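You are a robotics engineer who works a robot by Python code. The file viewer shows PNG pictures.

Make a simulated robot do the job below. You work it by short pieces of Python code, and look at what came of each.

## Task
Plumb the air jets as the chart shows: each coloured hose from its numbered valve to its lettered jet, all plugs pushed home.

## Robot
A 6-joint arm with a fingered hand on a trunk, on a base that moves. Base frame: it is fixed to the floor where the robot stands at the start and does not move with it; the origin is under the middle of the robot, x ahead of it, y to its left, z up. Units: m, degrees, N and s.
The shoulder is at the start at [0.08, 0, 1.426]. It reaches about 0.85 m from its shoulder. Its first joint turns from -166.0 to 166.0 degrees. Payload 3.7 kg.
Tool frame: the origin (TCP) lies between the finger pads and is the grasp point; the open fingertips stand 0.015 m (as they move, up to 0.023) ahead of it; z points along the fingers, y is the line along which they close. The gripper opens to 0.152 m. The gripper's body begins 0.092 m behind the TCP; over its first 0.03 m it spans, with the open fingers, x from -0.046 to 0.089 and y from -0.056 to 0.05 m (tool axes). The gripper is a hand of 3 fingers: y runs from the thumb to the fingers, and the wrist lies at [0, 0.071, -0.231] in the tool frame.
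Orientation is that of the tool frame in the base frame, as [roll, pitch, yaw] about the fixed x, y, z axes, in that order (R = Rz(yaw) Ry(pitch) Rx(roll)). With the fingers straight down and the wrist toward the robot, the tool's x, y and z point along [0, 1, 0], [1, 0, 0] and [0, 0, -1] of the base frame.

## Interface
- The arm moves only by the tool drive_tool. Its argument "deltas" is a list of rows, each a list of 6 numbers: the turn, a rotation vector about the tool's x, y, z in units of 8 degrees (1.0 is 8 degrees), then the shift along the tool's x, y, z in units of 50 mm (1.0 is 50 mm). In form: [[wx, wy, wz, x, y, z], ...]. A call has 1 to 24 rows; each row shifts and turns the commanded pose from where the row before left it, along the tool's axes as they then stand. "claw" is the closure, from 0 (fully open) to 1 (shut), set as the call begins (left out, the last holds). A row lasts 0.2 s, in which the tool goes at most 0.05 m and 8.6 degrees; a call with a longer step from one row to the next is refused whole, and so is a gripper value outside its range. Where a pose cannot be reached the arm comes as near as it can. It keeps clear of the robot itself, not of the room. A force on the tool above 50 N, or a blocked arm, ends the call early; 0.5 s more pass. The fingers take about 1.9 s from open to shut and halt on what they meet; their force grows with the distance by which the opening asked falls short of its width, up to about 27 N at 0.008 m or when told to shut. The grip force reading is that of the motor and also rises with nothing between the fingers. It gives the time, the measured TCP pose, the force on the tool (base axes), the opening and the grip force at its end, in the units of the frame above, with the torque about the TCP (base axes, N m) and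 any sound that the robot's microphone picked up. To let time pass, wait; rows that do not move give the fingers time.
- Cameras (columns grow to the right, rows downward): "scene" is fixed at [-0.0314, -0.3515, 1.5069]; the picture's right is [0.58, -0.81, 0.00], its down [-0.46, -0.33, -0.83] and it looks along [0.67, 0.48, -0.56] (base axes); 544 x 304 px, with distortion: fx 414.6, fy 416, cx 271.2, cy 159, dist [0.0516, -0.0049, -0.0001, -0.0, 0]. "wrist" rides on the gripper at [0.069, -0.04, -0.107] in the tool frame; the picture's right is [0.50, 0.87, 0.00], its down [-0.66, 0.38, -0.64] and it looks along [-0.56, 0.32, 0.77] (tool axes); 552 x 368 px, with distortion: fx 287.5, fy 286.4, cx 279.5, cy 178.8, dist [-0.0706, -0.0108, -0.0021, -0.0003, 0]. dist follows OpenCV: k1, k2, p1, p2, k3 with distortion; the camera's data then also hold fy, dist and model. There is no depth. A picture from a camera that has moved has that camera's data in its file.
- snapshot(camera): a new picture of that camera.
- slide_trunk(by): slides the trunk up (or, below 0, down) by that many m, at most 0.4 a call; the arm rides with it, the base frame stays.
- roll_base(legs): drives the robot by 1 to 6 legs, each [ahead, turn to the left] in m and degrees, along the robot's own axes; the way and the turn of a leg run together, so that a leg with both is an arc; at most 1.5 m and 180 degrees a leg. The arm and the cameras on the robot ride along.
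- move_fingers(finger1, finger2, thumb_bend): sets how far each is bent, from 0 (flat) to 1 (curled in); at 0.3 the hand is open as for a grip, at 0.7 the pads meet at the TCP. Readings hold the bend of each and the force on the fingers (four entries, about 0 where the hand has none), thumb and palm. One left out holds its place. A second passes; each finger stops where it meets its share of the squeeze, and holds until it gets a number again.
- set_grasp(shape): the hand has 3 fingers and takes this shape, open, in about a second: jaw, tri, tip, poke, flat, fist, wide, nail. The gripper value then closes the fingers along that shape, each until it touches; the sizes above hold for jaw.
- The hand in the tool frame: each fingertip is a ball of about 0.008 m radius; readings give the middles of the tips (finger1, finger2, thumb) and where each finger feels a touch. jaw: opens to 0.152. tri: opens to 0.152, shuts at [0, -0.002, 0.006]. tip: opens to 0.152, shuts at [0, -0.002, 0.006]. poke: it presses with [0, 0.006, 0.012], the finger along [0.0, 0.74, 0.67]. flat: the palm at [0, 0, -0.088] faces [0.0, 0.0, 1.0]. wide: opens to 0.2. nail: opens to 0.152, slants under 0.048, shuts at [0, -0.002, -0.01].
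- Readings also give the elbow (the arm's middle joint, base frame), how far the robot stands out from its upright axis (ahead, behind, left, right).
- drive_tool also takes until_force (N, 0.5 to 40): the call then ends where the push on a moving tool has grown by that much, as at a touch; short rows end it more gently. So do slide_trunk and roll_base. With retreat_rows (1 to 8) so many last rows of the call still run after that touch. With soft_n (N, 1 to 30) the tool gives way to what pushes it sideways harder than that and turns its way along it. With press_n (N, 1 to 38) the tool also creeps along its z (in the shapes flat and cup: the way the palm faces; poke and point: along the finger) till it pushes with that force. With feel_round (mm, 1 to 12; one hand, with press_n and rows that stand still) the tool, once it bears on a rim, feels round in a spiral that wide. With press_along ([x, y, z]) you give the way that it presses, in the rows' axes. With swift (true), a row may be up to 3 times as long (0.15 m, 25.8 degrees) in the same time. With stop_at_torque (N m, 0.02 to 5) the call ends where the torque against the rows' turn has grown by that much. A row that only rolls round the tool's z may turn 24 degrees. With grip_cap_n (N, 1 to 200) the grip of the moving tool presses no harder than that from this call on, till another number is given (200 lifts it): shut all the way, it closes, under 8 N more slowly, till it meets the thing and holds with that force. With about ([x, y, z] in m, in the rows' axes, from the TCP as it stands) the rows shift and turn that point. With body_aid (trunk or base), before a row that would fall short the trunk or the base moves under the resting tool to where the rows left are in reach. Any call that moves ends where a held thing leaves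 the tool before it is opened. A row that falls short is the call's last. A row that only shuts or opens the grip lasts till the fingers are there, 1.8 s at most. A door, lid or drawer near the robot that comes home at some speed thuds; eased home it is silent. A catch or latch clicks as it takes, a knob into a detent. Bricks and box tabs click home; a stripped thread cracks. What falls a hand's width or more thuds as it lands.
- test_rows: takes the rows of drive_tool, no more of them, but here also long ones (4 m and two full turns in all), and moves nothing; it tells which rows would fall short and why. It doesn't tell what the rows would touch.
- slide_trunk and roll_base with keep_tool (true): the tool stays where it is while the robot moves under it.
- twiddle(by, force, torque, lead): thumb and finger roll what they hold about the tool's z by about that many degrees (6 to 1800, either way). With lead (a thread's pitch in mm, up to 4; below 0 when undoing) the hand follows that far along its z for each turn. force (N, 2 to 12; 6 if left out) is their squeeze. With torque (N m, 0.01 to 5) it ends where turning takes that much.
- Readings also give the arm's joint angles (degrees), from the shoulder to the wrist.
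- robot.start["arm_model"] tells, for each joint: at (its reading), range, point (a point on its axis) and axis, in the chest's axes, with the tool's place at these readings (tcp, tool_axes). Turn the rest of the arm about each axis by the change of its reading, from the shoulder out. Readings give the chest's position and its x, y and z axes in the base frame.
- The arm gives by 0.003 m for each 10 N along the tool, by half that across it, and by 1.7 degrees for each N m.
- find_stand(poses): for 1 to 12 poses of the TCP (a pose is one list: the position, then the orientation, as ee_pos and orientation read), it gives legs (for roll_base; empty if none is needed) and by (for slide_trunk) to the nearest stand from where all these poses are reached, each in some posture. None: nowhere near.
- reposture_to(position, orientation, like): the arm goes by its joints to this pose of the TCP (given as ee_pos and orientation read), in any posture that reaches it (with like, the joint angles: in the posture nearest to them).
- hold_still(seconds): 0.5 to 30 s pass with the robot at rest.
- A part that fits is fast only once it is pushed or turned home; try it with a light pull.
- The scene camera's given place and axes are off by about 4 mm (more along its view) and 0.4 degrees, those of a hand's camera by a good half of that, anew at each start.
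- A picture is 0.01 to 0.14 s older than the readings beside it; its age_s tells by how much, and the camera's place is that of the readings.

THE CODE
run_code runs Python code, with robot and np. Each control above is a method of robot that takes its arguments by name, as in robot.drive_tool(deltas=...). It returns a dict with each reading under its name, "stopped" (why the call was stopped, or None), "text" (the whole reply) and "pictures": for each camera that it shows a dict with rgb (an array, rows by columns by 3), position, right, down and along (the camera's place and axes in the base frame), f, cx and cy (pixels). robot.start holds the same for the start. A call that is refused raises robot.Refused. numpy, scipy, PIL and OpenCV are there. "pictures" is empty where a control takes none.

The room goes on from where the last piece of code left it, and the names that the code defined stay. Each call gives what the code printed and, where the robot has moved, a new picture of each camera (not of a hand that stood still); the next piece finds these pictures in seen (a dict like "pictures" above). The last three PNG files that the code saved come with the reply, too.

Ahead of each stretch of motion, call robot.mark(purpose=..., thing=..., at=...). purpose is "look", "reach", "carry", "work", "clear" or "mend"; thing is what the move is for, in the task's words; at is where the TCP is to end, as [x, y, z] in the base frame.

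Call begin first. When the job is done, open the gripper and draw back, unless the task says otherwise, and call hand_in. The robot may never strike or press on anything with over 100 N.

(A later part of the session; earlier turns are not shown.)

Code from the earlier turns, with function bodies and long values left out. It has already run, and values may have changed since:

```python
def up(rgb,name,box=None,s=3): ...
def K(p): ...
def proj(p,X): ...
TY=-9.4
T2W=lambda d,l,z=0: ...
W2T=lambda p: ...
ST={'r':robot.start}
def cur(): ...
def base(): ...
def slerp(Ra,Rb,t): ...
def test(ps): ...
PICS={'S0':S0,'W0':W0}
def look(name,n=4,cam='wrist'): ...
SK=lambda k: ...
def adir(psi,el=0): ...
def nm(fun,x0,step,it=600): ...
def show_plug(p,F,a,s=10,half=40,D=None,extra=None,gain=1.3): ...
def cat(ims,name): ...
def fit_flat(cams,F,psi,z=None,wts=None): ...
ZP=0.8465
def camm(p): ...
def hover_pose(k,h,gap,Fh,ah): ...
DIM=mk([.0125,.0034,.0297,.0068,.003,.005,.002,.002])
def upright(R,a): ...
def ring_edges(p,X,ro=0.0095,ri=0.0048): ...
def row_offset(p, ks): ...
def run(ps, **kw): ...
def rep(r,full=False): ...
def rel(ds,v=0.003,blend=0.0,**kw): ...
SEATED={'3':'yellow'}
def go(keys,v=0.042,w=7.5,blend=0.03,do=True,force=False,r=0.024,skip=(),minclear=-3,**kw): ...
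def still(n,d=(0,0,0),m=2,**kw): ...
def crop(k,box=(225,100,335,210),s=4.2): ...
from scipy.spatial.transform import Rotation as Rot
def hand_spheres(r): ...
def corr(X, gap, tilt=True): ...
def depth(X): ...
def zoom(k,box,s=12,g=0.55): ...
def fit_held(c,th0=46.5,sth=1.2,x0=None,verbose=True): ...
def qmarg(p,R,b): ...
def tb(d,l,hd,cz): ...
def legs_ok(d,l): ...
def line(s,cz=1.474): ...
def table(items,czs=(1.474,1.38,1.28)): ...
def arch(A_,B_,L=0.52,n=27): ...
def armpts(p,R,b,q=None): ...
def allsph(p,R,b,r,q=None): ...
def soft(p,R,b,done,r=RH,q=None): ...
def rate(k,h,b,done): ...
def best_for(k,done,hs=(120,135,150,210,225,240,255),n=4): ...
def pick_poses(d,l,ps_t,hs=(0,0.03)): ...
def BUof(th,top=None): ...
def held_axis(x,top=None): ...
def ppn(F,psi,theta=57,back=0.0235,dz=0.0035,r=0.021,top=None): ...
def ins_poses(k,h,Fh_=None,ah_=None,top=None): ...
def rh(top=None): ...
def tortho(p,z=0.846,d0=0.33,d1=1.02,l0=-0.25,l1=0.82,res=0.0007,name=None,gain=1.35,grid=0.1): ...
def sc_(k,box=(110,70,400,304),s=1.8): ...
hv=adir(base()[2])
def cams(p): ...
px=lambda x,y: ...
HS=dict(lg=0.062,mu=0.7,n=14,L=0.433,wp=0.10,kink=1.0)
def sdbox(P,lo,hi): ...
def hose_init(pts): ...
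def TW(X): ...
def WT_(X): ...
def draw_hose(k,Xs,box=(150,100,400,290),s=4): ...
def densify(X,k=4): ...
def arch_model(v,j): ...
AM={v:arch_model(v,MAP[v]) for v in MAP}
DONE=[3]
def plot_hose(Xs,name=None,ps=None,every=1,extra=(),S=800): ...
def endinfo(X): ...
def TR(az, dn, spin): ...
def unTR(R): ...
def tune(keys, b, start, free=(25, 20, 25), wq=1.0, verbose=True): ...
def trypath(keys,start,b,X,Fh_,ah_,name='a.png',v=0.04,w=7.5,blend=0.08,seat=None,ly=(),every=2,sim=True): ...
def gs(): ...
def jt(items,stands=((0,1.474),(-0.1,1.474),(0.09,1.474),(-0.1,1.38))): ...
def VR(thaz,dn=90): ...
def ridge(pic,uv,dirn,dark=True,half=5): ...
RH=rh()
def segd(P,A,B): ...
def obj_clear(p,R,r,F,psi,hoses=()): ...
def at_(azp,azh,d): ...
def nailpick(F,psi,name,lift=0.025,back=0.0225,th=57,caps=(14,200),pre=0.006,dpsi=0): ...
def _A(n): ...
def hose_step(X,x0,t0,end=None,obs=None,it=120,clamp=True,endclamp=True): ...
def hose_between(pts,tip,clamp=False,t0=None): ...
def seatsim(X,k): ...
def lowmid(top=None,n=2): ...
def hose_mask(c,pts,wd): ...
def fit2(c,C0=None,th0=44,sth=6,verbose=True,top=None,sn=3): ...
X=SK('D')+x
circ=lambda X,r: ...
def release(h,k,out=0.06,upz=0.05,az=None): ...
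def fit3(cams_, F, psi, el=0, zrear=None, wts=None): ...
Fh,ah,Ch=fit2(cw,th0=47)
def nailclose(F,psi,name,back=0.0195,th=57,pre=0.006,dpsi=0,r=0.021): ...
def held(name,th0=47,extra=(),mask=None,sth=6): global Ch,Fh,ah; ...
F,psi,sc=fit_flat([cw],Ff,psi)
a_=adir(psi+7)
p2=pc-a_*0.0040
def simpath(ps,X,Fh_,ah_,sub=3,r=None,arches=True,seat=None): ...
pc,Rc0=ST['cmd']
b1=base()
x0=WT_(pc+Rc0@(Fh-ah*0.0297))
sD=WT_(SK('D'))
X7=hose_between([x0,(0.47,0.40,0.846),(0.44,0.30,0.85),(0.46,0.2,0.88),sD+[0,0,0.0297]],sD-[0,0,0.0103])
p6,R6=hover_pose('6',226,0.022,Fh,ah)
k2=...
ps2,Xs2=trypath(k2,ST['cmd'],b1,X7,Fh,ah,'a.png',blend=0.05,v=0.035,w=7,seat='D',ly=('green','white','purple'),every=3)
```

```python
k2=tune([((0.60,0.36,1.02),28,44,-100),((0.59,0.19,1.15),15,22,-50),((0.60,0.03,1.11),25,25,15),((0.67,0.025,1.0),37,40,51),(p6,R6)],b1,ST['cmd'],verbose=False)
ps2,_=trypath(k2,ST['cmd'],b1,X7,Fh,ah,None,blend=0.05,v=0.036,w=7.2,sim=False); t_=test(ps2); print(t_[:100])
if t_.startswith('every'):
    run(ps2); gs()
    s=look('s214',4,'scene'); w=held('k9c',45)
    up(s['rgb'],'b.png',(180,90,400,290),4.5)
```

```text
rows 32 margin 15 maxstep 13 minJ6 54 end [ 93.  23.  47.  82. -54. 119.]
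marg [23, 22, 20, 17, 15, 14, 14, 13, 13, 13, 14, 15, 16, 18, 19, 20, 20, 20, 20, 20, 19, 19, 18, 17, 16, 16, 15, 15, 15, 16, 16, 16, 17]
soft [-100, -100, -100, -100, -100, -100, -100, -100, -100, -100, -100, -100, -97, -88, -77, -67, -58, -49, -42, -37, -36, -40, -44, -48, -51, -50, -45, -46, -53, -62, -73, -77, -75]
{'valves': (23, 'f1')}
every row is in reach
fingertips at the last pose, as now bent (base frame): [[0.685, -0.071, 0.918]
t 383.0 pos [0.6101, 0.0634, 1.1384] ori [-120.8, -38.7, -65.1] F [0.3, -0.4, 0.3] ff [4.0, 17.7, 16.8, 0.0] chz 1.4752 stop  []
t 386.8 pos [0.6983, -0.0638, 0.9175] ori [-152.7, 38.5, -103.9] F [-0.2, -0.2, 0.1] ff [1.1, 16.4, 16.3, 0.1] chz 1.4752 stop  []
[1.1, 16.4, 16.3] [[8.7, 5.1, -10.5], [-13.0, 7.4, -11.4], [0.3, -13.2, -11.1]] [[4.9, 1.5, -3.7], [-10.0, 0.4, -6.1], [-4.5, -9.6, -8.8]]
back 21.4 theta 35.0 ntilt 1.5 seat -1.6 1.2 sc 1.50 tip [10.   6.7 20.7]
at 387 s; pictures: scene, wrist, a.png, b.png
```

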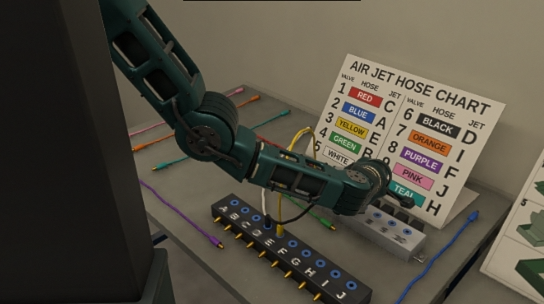

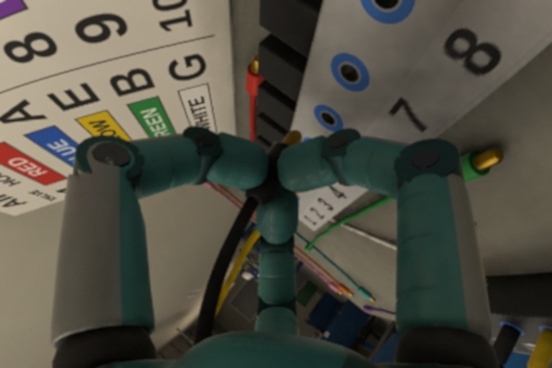

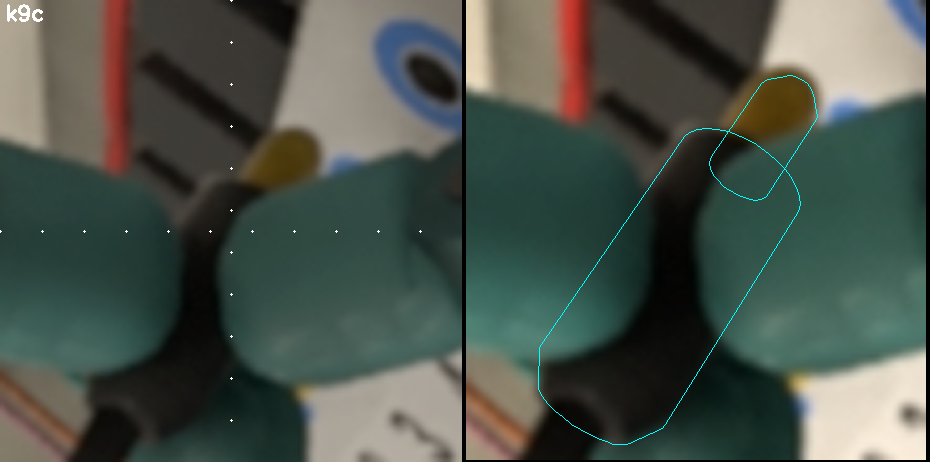

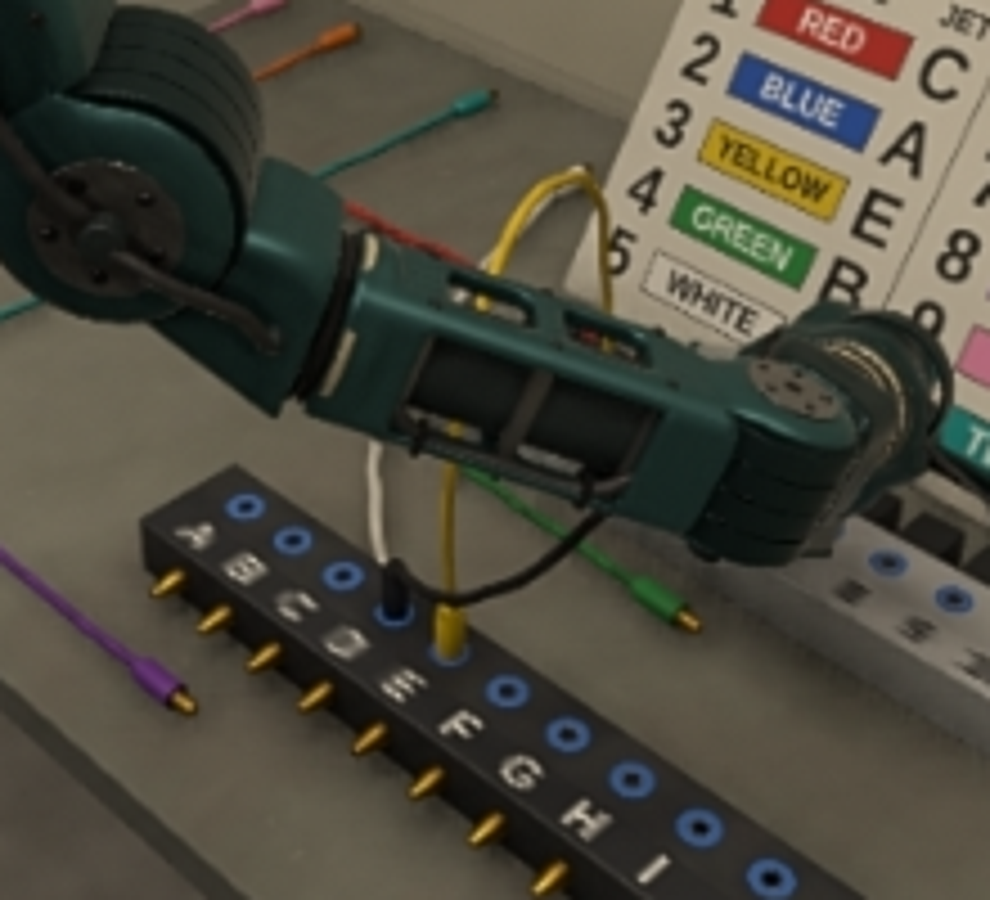

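```python
def sockview(name,k,ks,th0=42,mask=None,sth=6,n=10):
    global Fh,ah,Ch,X
    w=look(name,n); c=camm(w)
    if mask: c=hose_mask(c,*mask)
    Fh,ah,Ch=fit2(c,th0=th0,sth=sth); x,v=row_offset(c,ks); X=SK(k)+x; print('row',np.round(x*1e3,1),round(v,2)); pe,Re=cur(); depth(X)
    print('tilt %.1f'%np.degrees(np.arccos(-(Re@ah)[2])),np.round(WT_(Re@ah),2))
    T=pe+Re@(Fh+ah*DIM['lb']); ex=[circ(SK(j)+x,0.0095) for j in set(ks)|{k}]+[circ(X,0.0048),[T,[T[0],T[1],X[2]]]]
    c_=proj(c,pe+Re@Fh-Re@ah*0.008); b_=(int(c_[0]-60),int(c_[1]-60))
    cat([show_plug(c,pe+Re@Fh,Re@ah,s=6,half=60,gain=1.5,extra=ex),zoom(name,(b_[0],b_[1],b_[0]+120,b_[1]+120),6,0.5)],'a.png'); return w
print({k:np.round(proj(camm(w),SK(k))) for k in '5678'})
w=sockview('k9c','6',['6','7','8'],th0=38)
```

```text
{'5': array([314., 146.]), '6': array([327., 117.]), '7': array([349.,  71.]), '8': array([385.,  -9.])}
back 21.4 theta 35.0 ntilt 1.4 seat -1.5 1.2 sc 1.53 tip [10.   6.7 20.7]
row [ 0.2  2.1 -1.2] 1.28
tip rel [ 6.1 -2.5 20.3]
tilt 11.0 [ 0.15  0.12 -0.98]
at 387 s; pictures: a.png
```

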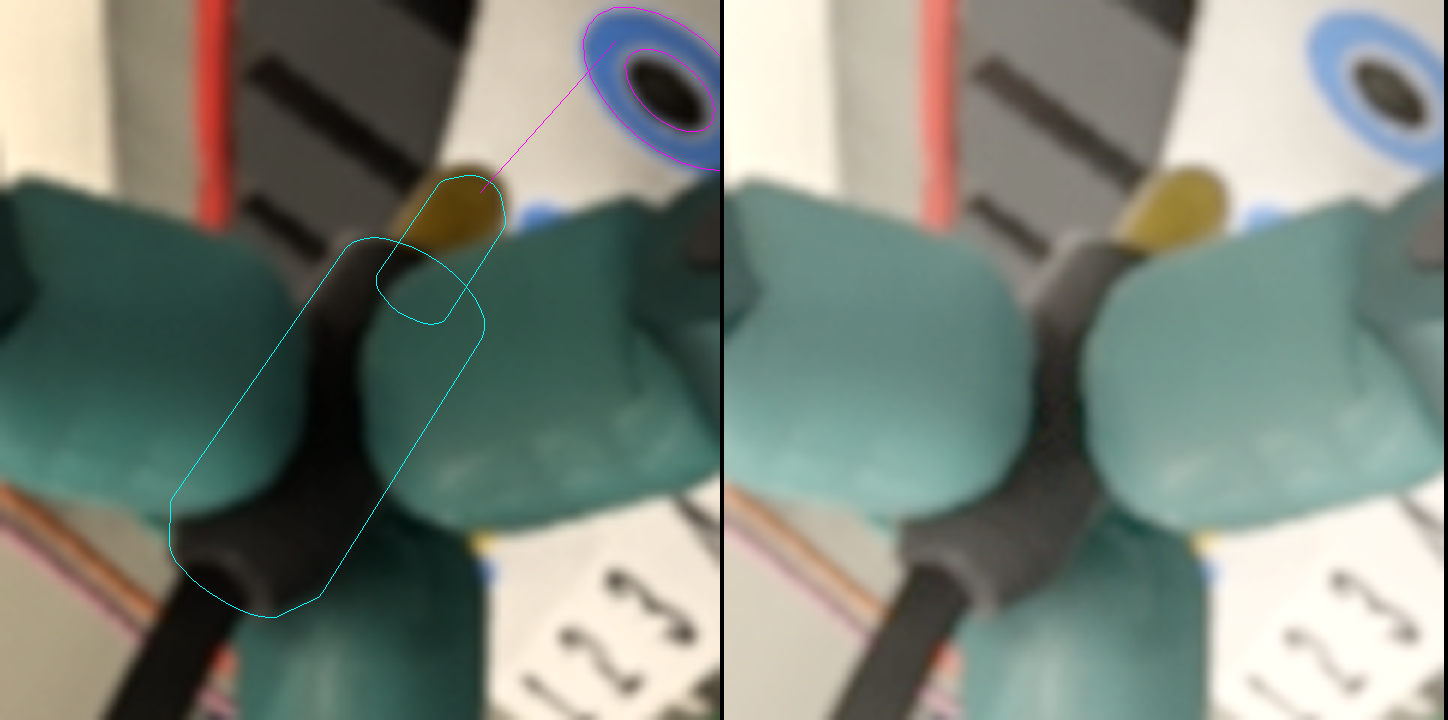

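```python
robot.mark(purpose='work',thing='black hose, push plug into valve 6',at=[float(x) for x in corr(X,-0.0125)[0]])
go([corr(X,0.004)],v=0.008,w=4,r=RH,minclear=-4); gs()
w=sockview('k9d','6',['6','7','8'],th0=36)
```

```text
rows 4 margin 41 maxstep 6 minJ6 49 end [ 88.  21.  56.  65. -49. 131.] | every row is in reach | {'valves': (16, 'f1')}
t 388.1 pos [0.6968, -0.0569, 0.9021] ori [-162.1, 30.8, -109.3] F [0.4, 0.5, -0.1] ff [1.7, 16.5, 16.5, 0.0] chz 1.4752 stop  []
[1.7, 16.5, 16.5] [[8.8, 5.0, -9.7], [-13.0, 7.4, -11.4], [0.3, -13.2, -11.1]] [[5.2, 1.5, -3.5], [-9.0, 0.8, -6.7], [-3.5, -9.0, -8.1]]
back 21.5 theta 34.6 ntilt 1.4 seat -1.5 1.2 sc 1.59 tip [10.2  6.6 20.6]
row [ 1.2  4.3 -2.2] 1.05
tip rel [-0.3  0.   5. ]
tilt 0.6 [ 0.    0.01 -1.  ]
at 388 s; pictures: scene, wrist, a.png
```

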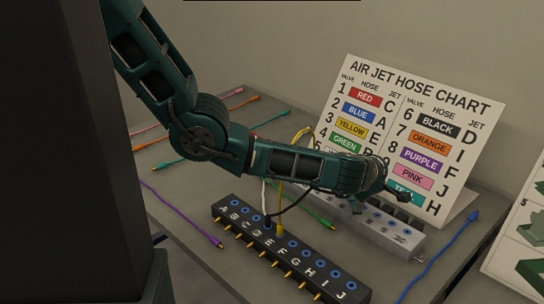

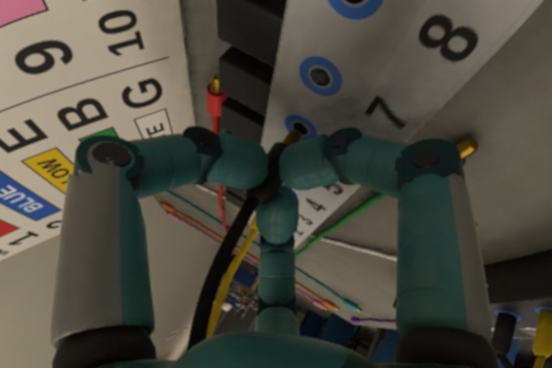

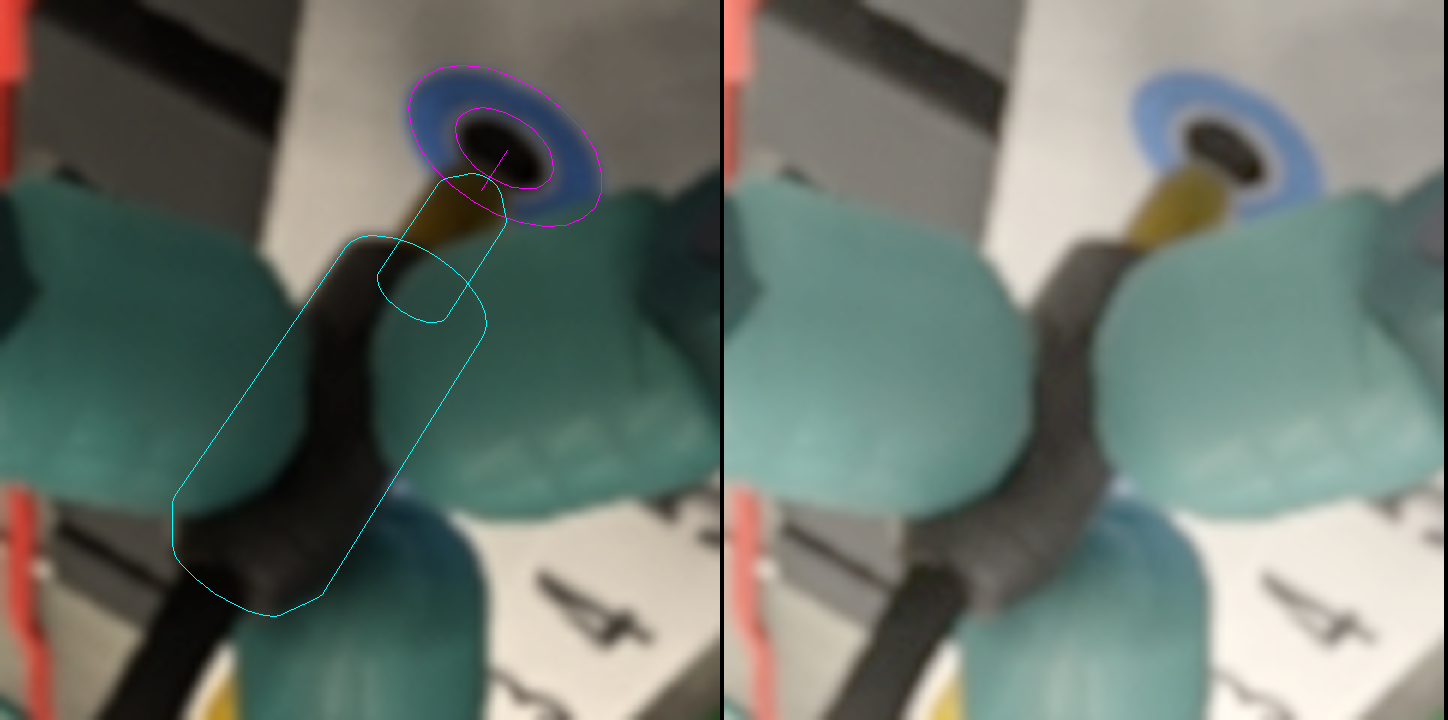

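```python
def row_offset(p,ks,sz=0.0008):
    sc=lambda x:-sum(ring_edges(p,SK(k)+x) for k in ks)+0.02*len(ks)*(x[2]/sz)**2
    gs_=[np.array([a,b,0]) for a in np.arange(-.006,.0061,.002) for b in np.arange(-.006,.0061,.002)]
    gs_.sort(key=sc); res=[nm(sc,g,[.0008,.0008,.0004],250) for g in gs_[:3]]; x,v=min(res,key=lambda t:t[1]); return x,-v
x,v=row_offset(camm(w),['6','7']); print(np.round(x*1e3,1),v); X=SK('6')+x; depth(X)
p1,R1=corr(X,0.002,False); p2,_=corr(X,-0.007,False)
go([(p1,R1),(p2,R1)],v=0.002,r=RH,minclear=-12,until_force=5,blend=0.001); gs(); depth(X)
w=look('k9e',8); pe,Re=cur(); c=camm(w); c_=proj(c,pe+Re@Fh); b_=(int(c_[0]-35),int(c_[1]-35))
cat([show_plug(c,pe+Re@Fh+Re@ah*0.0,Re@ah,s=9,half=40,gain=1.6,extra=[circ(X,0.0095),circ(X,0.0048)]),zoom('k9e',(b_[0],b_[1],b_[0]+70,b_[1]+70),10,0.5)],'a.png')
```

```text
[ 0.5  2.5 -0.3] 0.8479106675065311
tip rel [0.4 1.8 3. ]
rows 7 margin 41 maxstep 1 minJ6 48 end [ 89.  22.  52.  68. -48. 127.] | every row is in reach | {'valves': (6, 'f1')}
t 390.1 pos [0.6957, -0.0596, 0.8938] ori [-162.1, 30.8, -109.3] F [0.7, 0.9, 0.6] ff [6.6, 21.2, 21.1, 0.0] chz 1.4752 stop stopped in row 7: the force on the tool changed by as much a []
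[6.6, 21.2, 21.1] [[8.9, 5.6, -11.4], [-13.0, 7.4, -11.4], [0.3, -13.2, -11.1]] [[4.4, 1.1, -5.0], [-9.7, 1.5, -5.7], [-3.9, -9.5, -7.3]]
tip rel [-0.7 -0.9 -5.3]
at 390 s; pictures: scene, wrist, a.png
```

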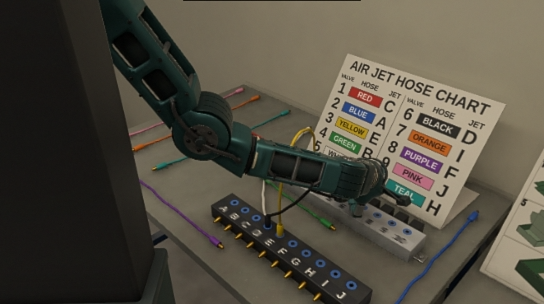

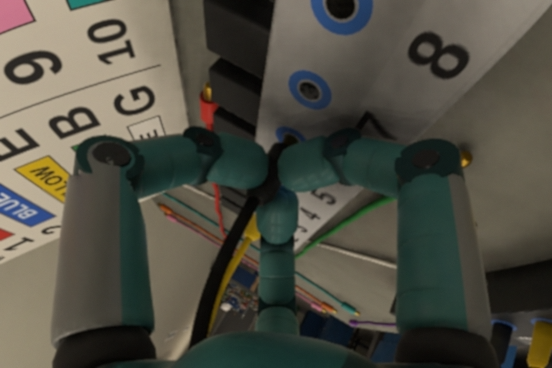

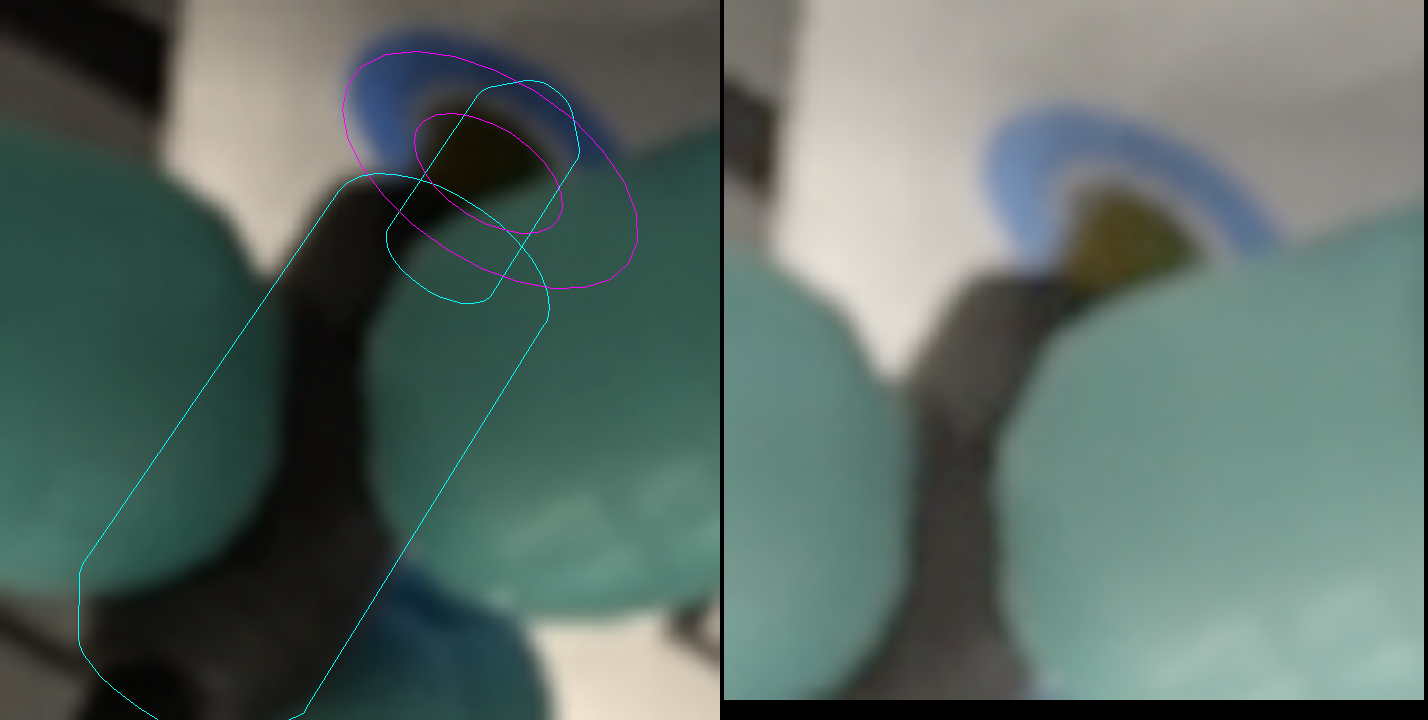

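```python
def pivot(dth,dz=0.0,Xc=None):
    pe,Re=cur(); pc,Rc_=ST['cmd']; NH_=BUof(57)[1]; ax=np.cross(ah,[0,0,1.]); ax=NH_*np.sign(ax@NH_)
    a2=Rot.from_rotvec(ax*np.radians(dth)).apply(ah); R2=upright(Re,a2); Cw=pe+Re@Ch; T=pe+Re@(Fh+ah*DIM['lb']) if Xc is None else Xc
    p2=np.array([T[0],T[1],Cw[2]+dz])-R2@Ch
    return (pc+(p2-pe),R2@Re.T@Rc_),a2
def pinch(): 
    pe,Re=cur(); d=pe+Re@Ch-X; print('pinch',np.round(d*1e3,1),'seated at %.1f'%((Fh-Ch)@ah*1e3)); return d
def push(dth,cap=200,over=0.0045):
    global ah,Fh
    bk=(Fh-Ch)@ah
    if dth>0.5:
        k_,a2=pivot(dth,-0.001); go([k_],w=3.5,v=0.004,minclear=-9,r=RH); ah=a2; Fh=Ch+ah*bk
    d=pinch(); r=rel([(0,0,-(d[2]-bk)-over)],v=0.002,until_force=24,claw=1.0,grip_cap_n=cap); gs(); pinch(); return 'snap' in r['text']
ok=push(7); print(ok)
w=look('k9f',6); cat([crop('k9e'),crop('k9f')],'a.png')
```

```text
rows 4 margin 35 maxstep 5 minJ6 46 end [ 85.  20.  59.  54. -46. 137.] | every row is in reach | {'valves': (7, 'f1')}
t 391.4 pos [0.6961, -0.0594, 0.8944] ori [-166.5, 24.6, -111.3] F [1.6, 2.3, 1.3] ff [8.5, 20.7, 20.1, 0.0] chz 1.4752 stop  []
pinch [ 0.5 -0.2 29.1] seated at 21.5
t 393.4 pos [0.6942, -0.0594, 0.8882] ori [-166.0, 24.6, -111.0] F [1.1, 2.9, 13.1] ff [15.6, 26.9, 25.8, 0.0] chz 1.4752 stop  []
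[15.6, 26.9, 25.8] [[7.0, 4.1, -15.0], [-13.2, 7.8, -10.7], [0.3, -13.2, -11.1]] [[0.8, 0.2, -7.3], [-12.0, 1.3, -5.4], [-4.2, -8.8, -6.0]]
pinch [-1.4 -0.2 22.9] seated at 21.5
False
at 393 s; pictures: scene, wrist, a.png
```

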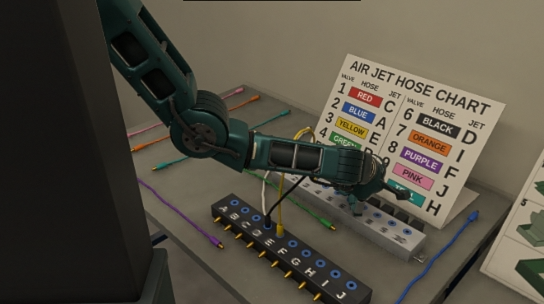

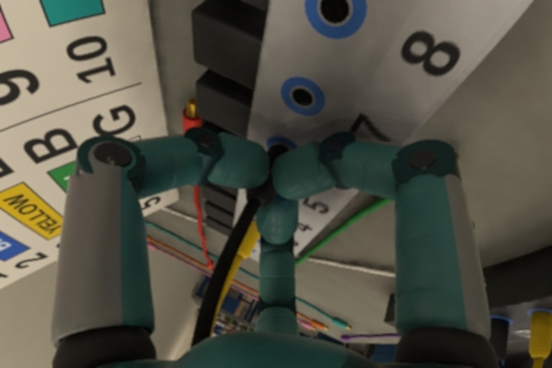

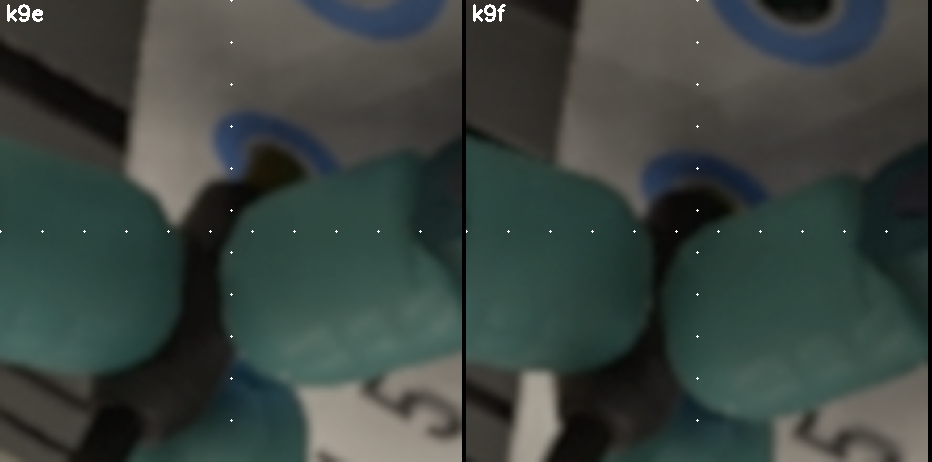

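```python
r=rel([(0.0007,0,-0.0035)],v=0.0015,until_force=14); gs(); pinch(); ok='snap' in r['text']; print(ok)
w=look('k9g',6); cat([crop('k9f'),crop('k9g')],'a.png')
```

```text
t 394.5 pos [0.6945, -0.06, 0.8847] ori [-166.2, 24.4, -111.0] F [-0.2, 3.0, 12.1] ff [17.7, 27.1, 24.9, 0.0] chz 1.4751 stop  ['heard: snap']
[17.7, 27.1, 24.9] [[7.0, 4.1, -15.0], [-13.2, 7.8, -10.7], [0.3, -13.2, -11.1]] [[0.2, -0.5, -8.5], [-11.3, 1.2, -6.5], [-3.8, -8.9, -7.7]]
pinch [-1.1 -0.8 19.4] seated at 21.5
True
at 394 s; pictures: scene, wrist, a.png
```

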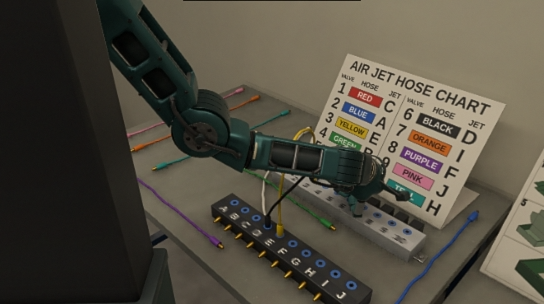

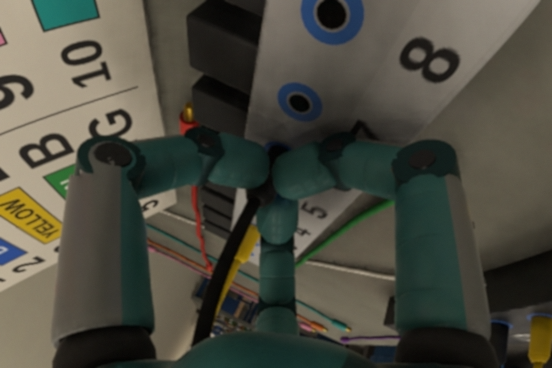

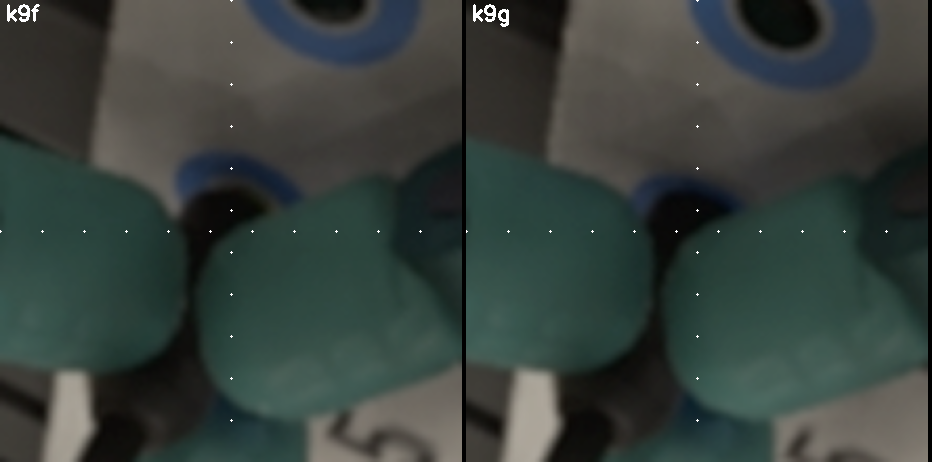

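```python
SEATED['6']='black'; DONE.append(6)
def release(h,k,out=0.06,upz=0.05,az=None,rise=0.008):
    pe,Re=cur(); pc,Rc0=ST['cmd']; base_=pe+[0,0,0.0008]; d=adir(h+TY); d2=adir((az if az is not None else h)+TY); e1=base_+d*0.025+[0,0,rise+0.010]; e2=base_+d*0.025+d2*(out-0.025)+[0,0,upz]
    robot.mark(purpose='clear',thing='%s hose, plug in %s'%(SEATED[k],k),at=[float(x) for x in e2])
    run([(pc,Rc0),(base_,Rc0)]+[(base_+[0,0,rise*u],Rc0) for u in (0.1,0.4,0.75,1)],claw=0.81,grip_cap_n=200); gs()
    return go([(e1,Rc0),(e2,Rc0)],v=0.018,r=0.023,skip=(k,),blend=0.012,minclear=-6,until_force=6)
release(228,'6',out=0.09,upz=0.085,az=250)
s=look('s215',4,'scene'); w=look('k9h',4)
up(s['rgb'],'a.png',(180,90,420,290),4.5); up(w['rgb'],'b.png',None,2)
```

```text
t 395.9 pos [0.6959, -0.0619, 0.8948] ori [-166.5, 24.5, -111.2] F [-0.5, -0.2, -0.7] ff [0.1, 0.1, 0.0, 0.1] chz 1.4762 stop  []
[0.1, 0.1, 0.0] [[19.2, 10.6, -9.6], [-20.2, 12.0, -10.1], [-0.3, -22.1, -9.7]] []
rows 8 margin 29 maxstep 3 minJ6 46 end [ 97.  24.  70.  51. -64. 143.] | every row is in reach | {'valves': (5, 'f1')}
t 401.0 pos [0.6447, -0.1322, 0.9726] ori [-166.5, 24.5, -111.2] F [-0.8, 0.2, 0.3] ff [0.0, 0.0, 0.1, 0.0] chz 1.4762 stop  []
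at 401 s; pictures: scene, wrist, a.png, b.png
```

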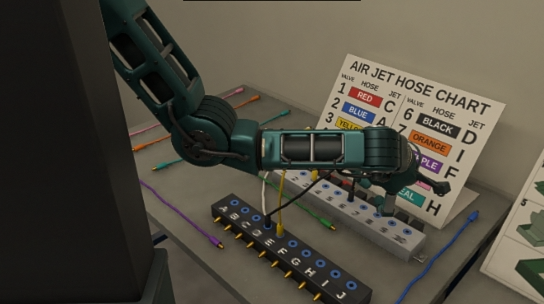

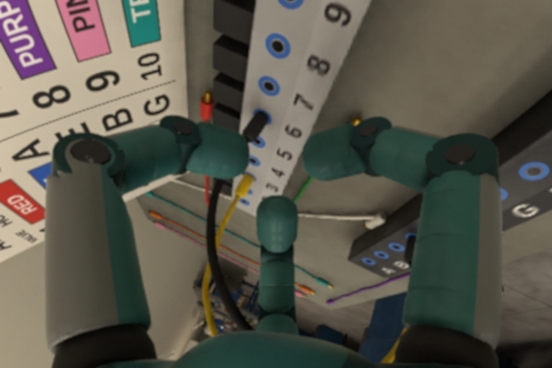

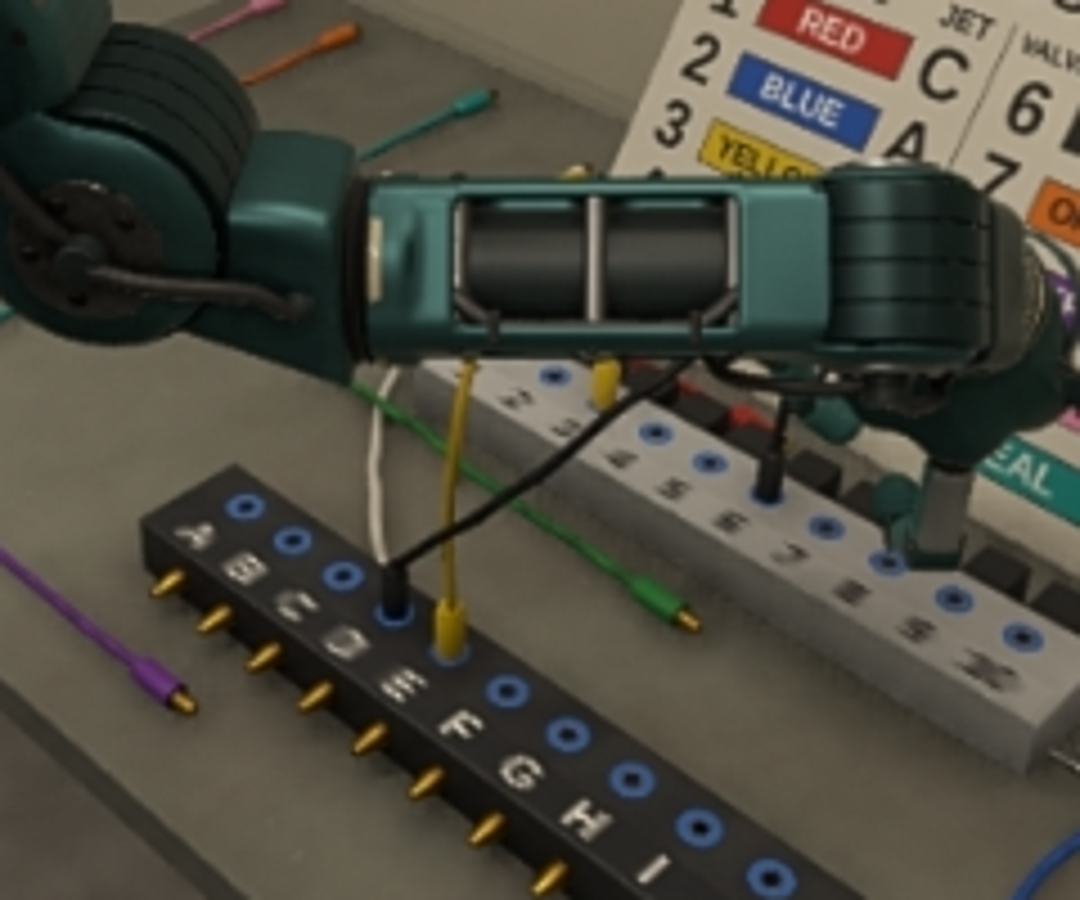

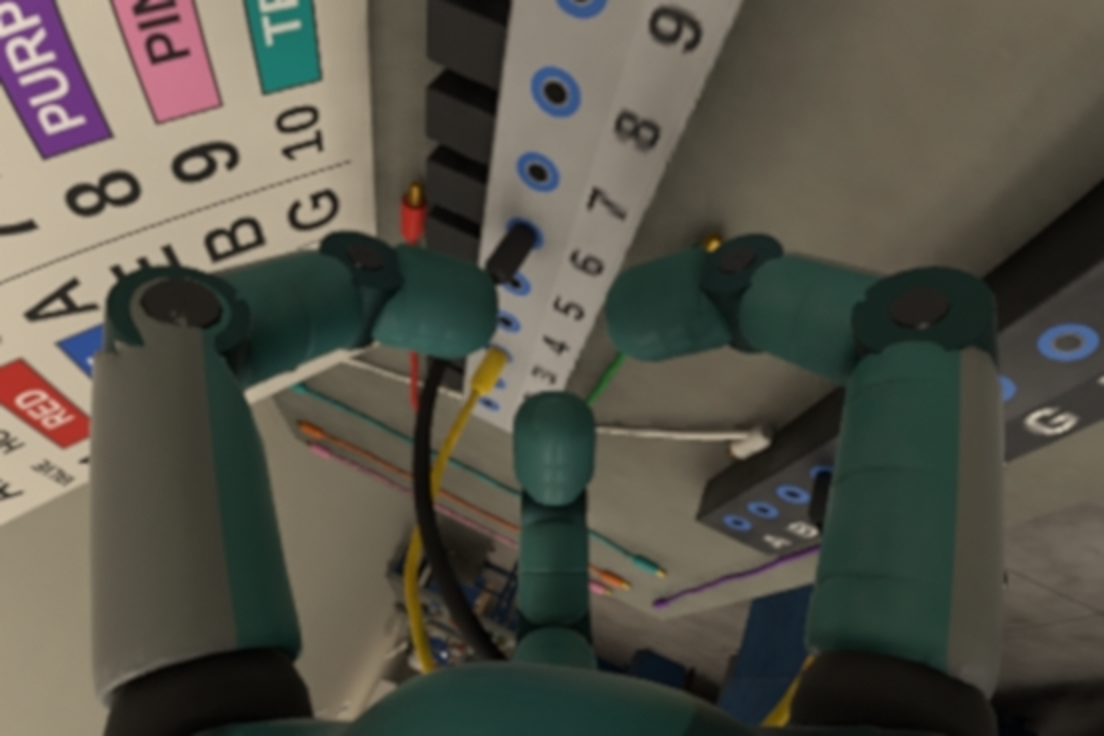

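```python
STN=((0,1.474),(0.09,1.474),(0.09,1.38),(0.18,1.474))
for top in ('f1','th'):
    ST['top']=top; print(top)
    jt([('redL91',pick_poses(0.761,0.599,91)),('redL75',pick_poses(0.761,0.599,75)),('grnL',pick_poses(0.615,0.58,95)),('C135',ins_poses('C',135)),('1 135',ins_poses('1',135)),('1 100',ins_poses('1',100)),('1 180',ins_poses('1',180)),('patch65',pick_poses(0.55,0.47,65)),('patch90',pick_poses(0.55,0.47,90)),('B135',ins_poses('B',135)),('4 200',ins_poses('4',200)),('4 225',ins_poses('4',225))],STN)
ST['top']='f1'
```

```text
f1
redL91        -99                                  | -99                                  | -99                                  | -99   33   35   35   15 -101  -29    
redL75        -99                                  | -99                                  |   4   28   39   49   27 -111   -3    |  11   33   25   54   24 -104  -12    
grnL          -99                                  |   4   23   19   62   19 -111  -20    | -16   23   18   85   24 -131  -11    |  -4   30    4   84   17 -119  -25    
C135           -4   16  -18   93  -68 -104  -28    | -13   32  -30  100  -72  -88  -28    | -16   32  -36  124  -73  -93  -46    |  27  105  -36  102 -106  -21  -26    
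1 135          15   21   21   47  -68  -97  -24    |  19   28    4   72  -71  -94  -33    |  12   28    1   97  -74 -101  -54    |   8   38   -9   86  -73  -85  -37    
1 100         -99                                  | -99                                  | -16   30   22   67  -67 -129  -33    |  -4   37   13   60  -61 -115  -20    
1 180          13   36   -5   82  -78  -44  -48    |   6   52  -15   91  -79  -28  -52    |   5   52  -18  114  -50  -37  -86    |  13   80  -21   95  -35   -2 -103    
patch65         8   30    4   84   30 -107    5    |   2   41   -9   97   26 -113   -5    | -16   41   -8  117   33 -131    7    |  -3   59  -18  105   17 -118  -24    
patch90         1   30   14   71   19 -114  -21    |  -6   38    0   88   15 -121  -29    | -25   38    0  108   20 -140  -21    |  -8   52  -10   99    6 -123  -45    
B135           -1    7  -14   91  -64 -113  -25    | -15   12  -28   99  -65 -106  -23    | -18   12  -33  123  -71 -113  -41    |  24   60  -40  103  -84  -62  -27    
4 200           4   75   -0   77   72  -14  146    |   1   94   -2   79   78  -32  134    |  -3   94   -5  103   52  -41  166    |  18  112    2   75   79  -49  128    
4 225          19   86   12   61   82  -47  124    |  16  101   13   60   79  -61  121    |  16  101    9   87   69  -67  145    |   9  114   19   50   77  -73  114    
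th
redL91        -99                                  | -99                                  |  28   36   30   53   74  -79   85    | -99   44   22   44   75  -82   67    
redL75        -99                                  | -99   34   28   34   87  -58   67    |  36   34   18   72   71  -64   99    |  27   42   10   63   78  -68   78    
grnL          -99   28   26   37   80  -71   67    |  26   35    8   66   75  -80   76    |  22   35    4   92   72  -86   97    |  15   47   -5   80   72  -91   75    
C135            0   49  -23  114   -4  -86   42    |   9   83  -30  117   -1  -82    8    | -13   83  -30  138   -1 -102    7    |   9  122  -26  116    3  -84  -31    
1 135          18   36   12   79   -5  -87   55    |  12   46   -0   94   -4  -89   45    |  -8   46    1  113   -5 -110   43    |   8   61   -9  103   -3  -89   30    
1 100          24   33   25   58   -6  -84   94    |  18   41   11   80   -6  -90   85    |  -2   41   12   99   -7 -111   83    |  14   52    0   94   -6  -92   74    
1 180          13   49    5   88    0  -87   -3    |   9   63   -4   98    2  -88  -18    | -11   63   -2  117    2 -109  -17    |   9   82   -8  103    4  -89  -36    
patch65         8   37  -11   86   79  -54   84    |   6   58  -20   94   77  -73   77    |   3   58  -24  117   72  -79   96    |  10   94  -24   96   66 -105   65    
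patch90        21   43    3   72   74  -83   76    |  14   58   -7   83   70  -97   73    |  11   58  -10  106   74 -104   93    |  -1   80  -12   87   62 -116   63    
B135           -4   36  -23  114   -5  -87   55    |  10   67  -33  119   -3  -80   25    | -11   67  -33  140   -3 -100   24    |  10  117  -32  119    3  -81  -27    
4 200          19   73   13   77    5  -86  -47    |  17   87   10   81    6  -88  -61    |  -2   87   11  100    6 -108  -59    |  16  101   11   79    6  -89  -75    
4 225          24   76   22   64    6  -84  -76    |  19   89   20   67    6  -87  -88    |   2   89   19   88    7 -107  -86    |  13  101   21   65    6  -87 -101
at 401 s; pictures: none, as the robot has not moved
```

```python
ST['top']='th'; RH=(0.0145,0.0145,0.0072)
fit2(camm(PICS['k1a']),np.array([0.0009,0.0084,-0.0046]),th0=57); fit2(camm(PICS['k1b']),np.array([0.0009,0.0084,-0.0046]),th0=55)
Fr=T2W(0.7614,0.5991,ZP); p,R=ppn(Fr,91.3+TY,57,back=0.021)
pA=p+[0,0,0.04+0.094]-hv*0.10
k2=tune([((0.63,-0.02,1.12),40,30,45),((0.62,0.17,1.16),45,22,25),((0.65,0.38,1.10),70,40,10),(pA,R)],base(),ST['cmd'])
ps,_=trypath(k2,ST['cmd'],base(),None,None,None,sim=False,blend=0.07); t_=test(ps); print(t_[:200])
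if t_.startswith('every'):
    robot.mark(purpose='reach',thing='red hose, left plug',at=[float(x) for x in p])
    run(ps,claw=0.832)
    rep(robot.roll_base(legs=[[0.10,0]])); rep(robot.slide_trunk(by=-0.094)); ST['cmd']=cur(); print(base(),W2T(np.r_[base()[:2],0]))
    w=look('r1a',6); s=look('s216',6,'scene'); up(w['rgb'],'a.png',None,2); up(s['rgb'],'b.png',(180,90,420,290),4.5)
```

```text
back 24.3 theta 56.9 ntilt 0.6 seat -0.4 0.1 sc 1.59 tip [  0.9 -22.5  15.4]
back 24.8 theta 53.2 ntilt -0.5 seat -0.6 0.0 sc 1.65 tip [ -0.  -21.5  17.7]
(0.63, -0.02, 1.12) [46. 30. 44.] 32
(0.62, 0.17, 1.16) [45. 22. 25.] 18
(0.65, 0.38, 1.1) [70. 40. 10.] 22
rows 21 margin 31 maxstep 14 minJ6 64 end [ 36.  30.  54.  74. -80.  87.]
marg [15, 14, 12, 11, 10, 9, 10, 13, 15, 17, 18, 18, 18, 18, 19, 20, 22, 26, 30, 34, 34, 35]
soft [-53, -55, -61, -68, -75, -80, -79, -68, -51, -45, -43, -45, -52, -73, -78, -75, -75, -80, -91, -100, -100, -100]
{}
every row is in reach
fingertips at the last pose, as now bent (base frame): [[0.785, 0.38, 0.984], [0.746, 0.385, 0.984], [0.77, 0.411, 1.003]]
t 405.7 pos [0.768, 0.4003, 0.9821] ori [-146.8, -0.1, -8.1] F [-0.8, 0.4, -0.1] ff [0.1, 0.0, 0.0, 0.0] chz 1.4762 stop  []
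t 407.4 pos [0.8486, 0.4579, 0.9804] ori [-146.9, -0.1, -8.1] F [0.1, 0.2, 0.2] ff [0.0, 0.0, 0.0, 0.1] chz 1.4753 stop  []
t 409.1 pos [0.8488, 0.4567, 0.8885] ori [-146.9, -0.1, -8.2] F [0.1, -0.1, 0.0] ff [0.0, 0.0, 0.1, 0.1] chz 1.3808 stop  []
(0.2989, 0.2206, np.float64(36.484860402077025), 1.3808) [0.2589 0.2665 0.    ]
at 409 s; pictures: scene, wrist, a.png, b.png
```

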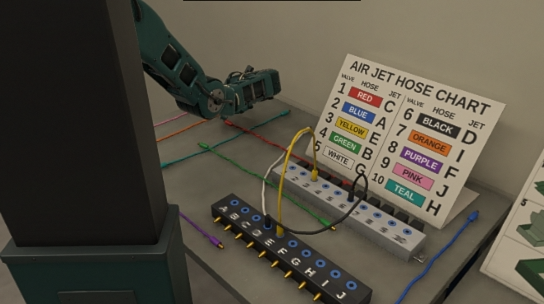

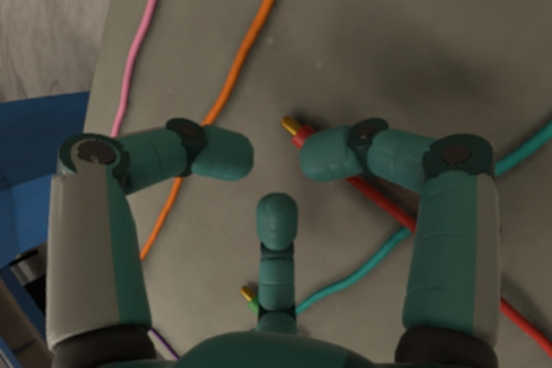

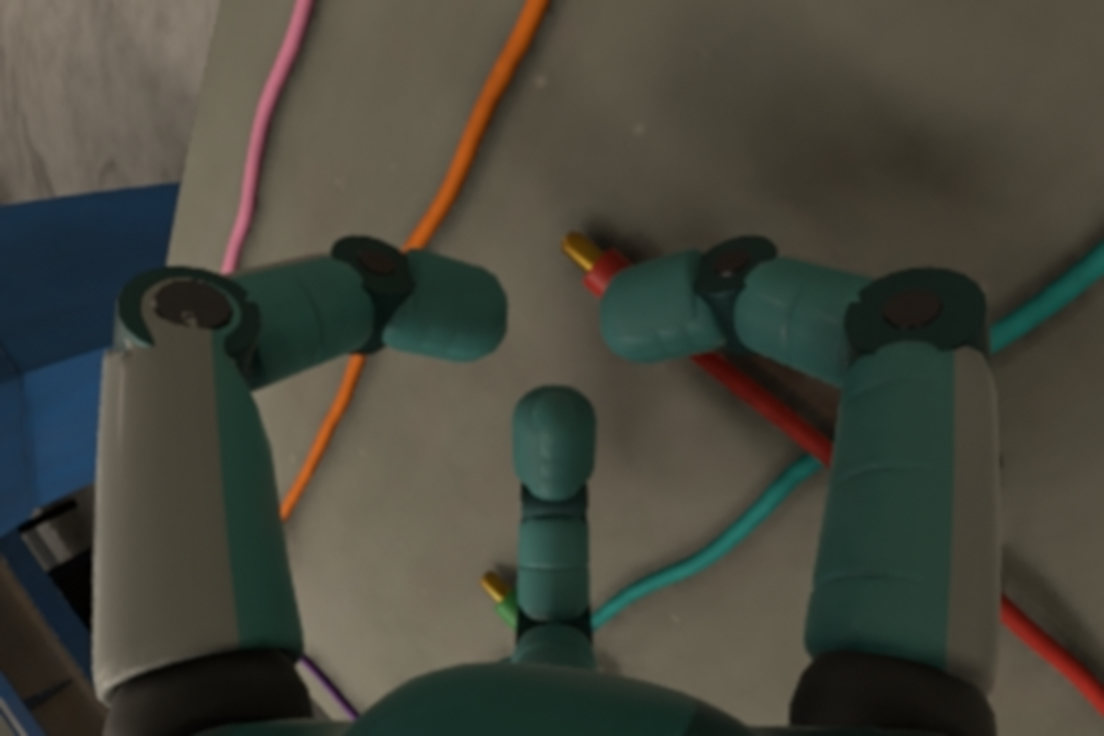

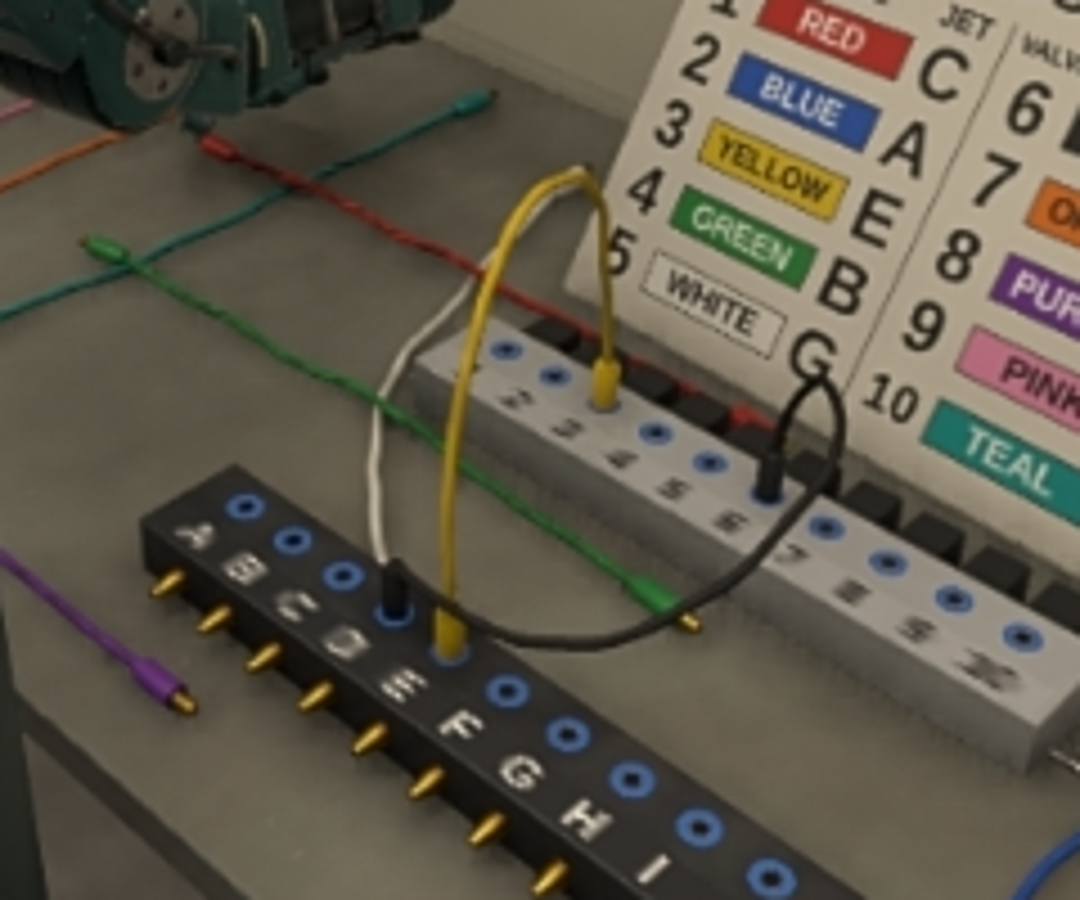

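```python
cw=camm(w); F,psi,sc=fit_flat([cw],Fr,91.3+TY); print(W2T(F),psi-TY,sc)
p,R=ppn(F,psi,57,back=0.020)
go([(p+[0,0,0.013],R)],v=0.014,r=0.021)
w=look('r1b',6); F,psi,sc=fit_flat([camm(w)],F,psi); print(W2T(F),psi-TY,sc)
w=nailclose(F,psi,'r1',back=0.020)
```

```text
[0.7644 0.5993 0.8465] 92.13601486979702 1.9800965405470663
rows 4 margin 35 maxstep 5 minJ6 78 end [ 36.  34.  40.  75. -78.  77.] | every row is in reach | {'table': (13, 'f1')}
t 410.3 pos [0.8491, 0.4577, 0.8609] ori [-146.5, -0.1, -7.2] F [-0.1, -0.4, -0.9] ff [0.0, 0.0, 0.0, 0.0] chz 1.3809 stop  []
[0.7627 0.5994 0.8465] 90.82203703365141 2.0165558152304524
rows 7 margin 30 maxstep 3 minJ6 75 end [ 36.  36.  32.  77. -75.  71.] | every row is in reach | {'table': (-8, 'f1')}
t 412.0 pos [0.8478, 0.4584, 0.8477] ori [-146.9, 0.0, -8.5] F [-0.8, -0.4, 0.3] ff [0.2, 0.5, 0.0, 0.1] chz 1.3808 stop stopped in row 6: the force on the tool changed by as much a []
rel [-1.3 -0.4  0.4]
t 414.5 pos [0.8486, 0.4592, 0.8472] ori [-146.9, 0.0, -8.5] F [0.1, 0.0, -0.3] ff [7.8, 8.8, 1.1, 0.1] chz 1.3809 stop  ['mean force: [0.14, -0.03, 0.35]']
[7.8, 8.8, 1.1] [[12.9, 7.3, -9.5], [-12.9, 8.5, -9.5], [-0.5, -11.3, -13.0]] [[6.1, 9.2, -5.0], [-6.5, 9.0, -4.5], [0.6, -6.2, -6.5]]
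back 17.7 theta 55.9 ntilt 0.2 seat -0.6 1.6 sc 1.71 tip [ -0.7 -16.8  10.9]
at 414 s; pictures: scene, wrist, a.png
```

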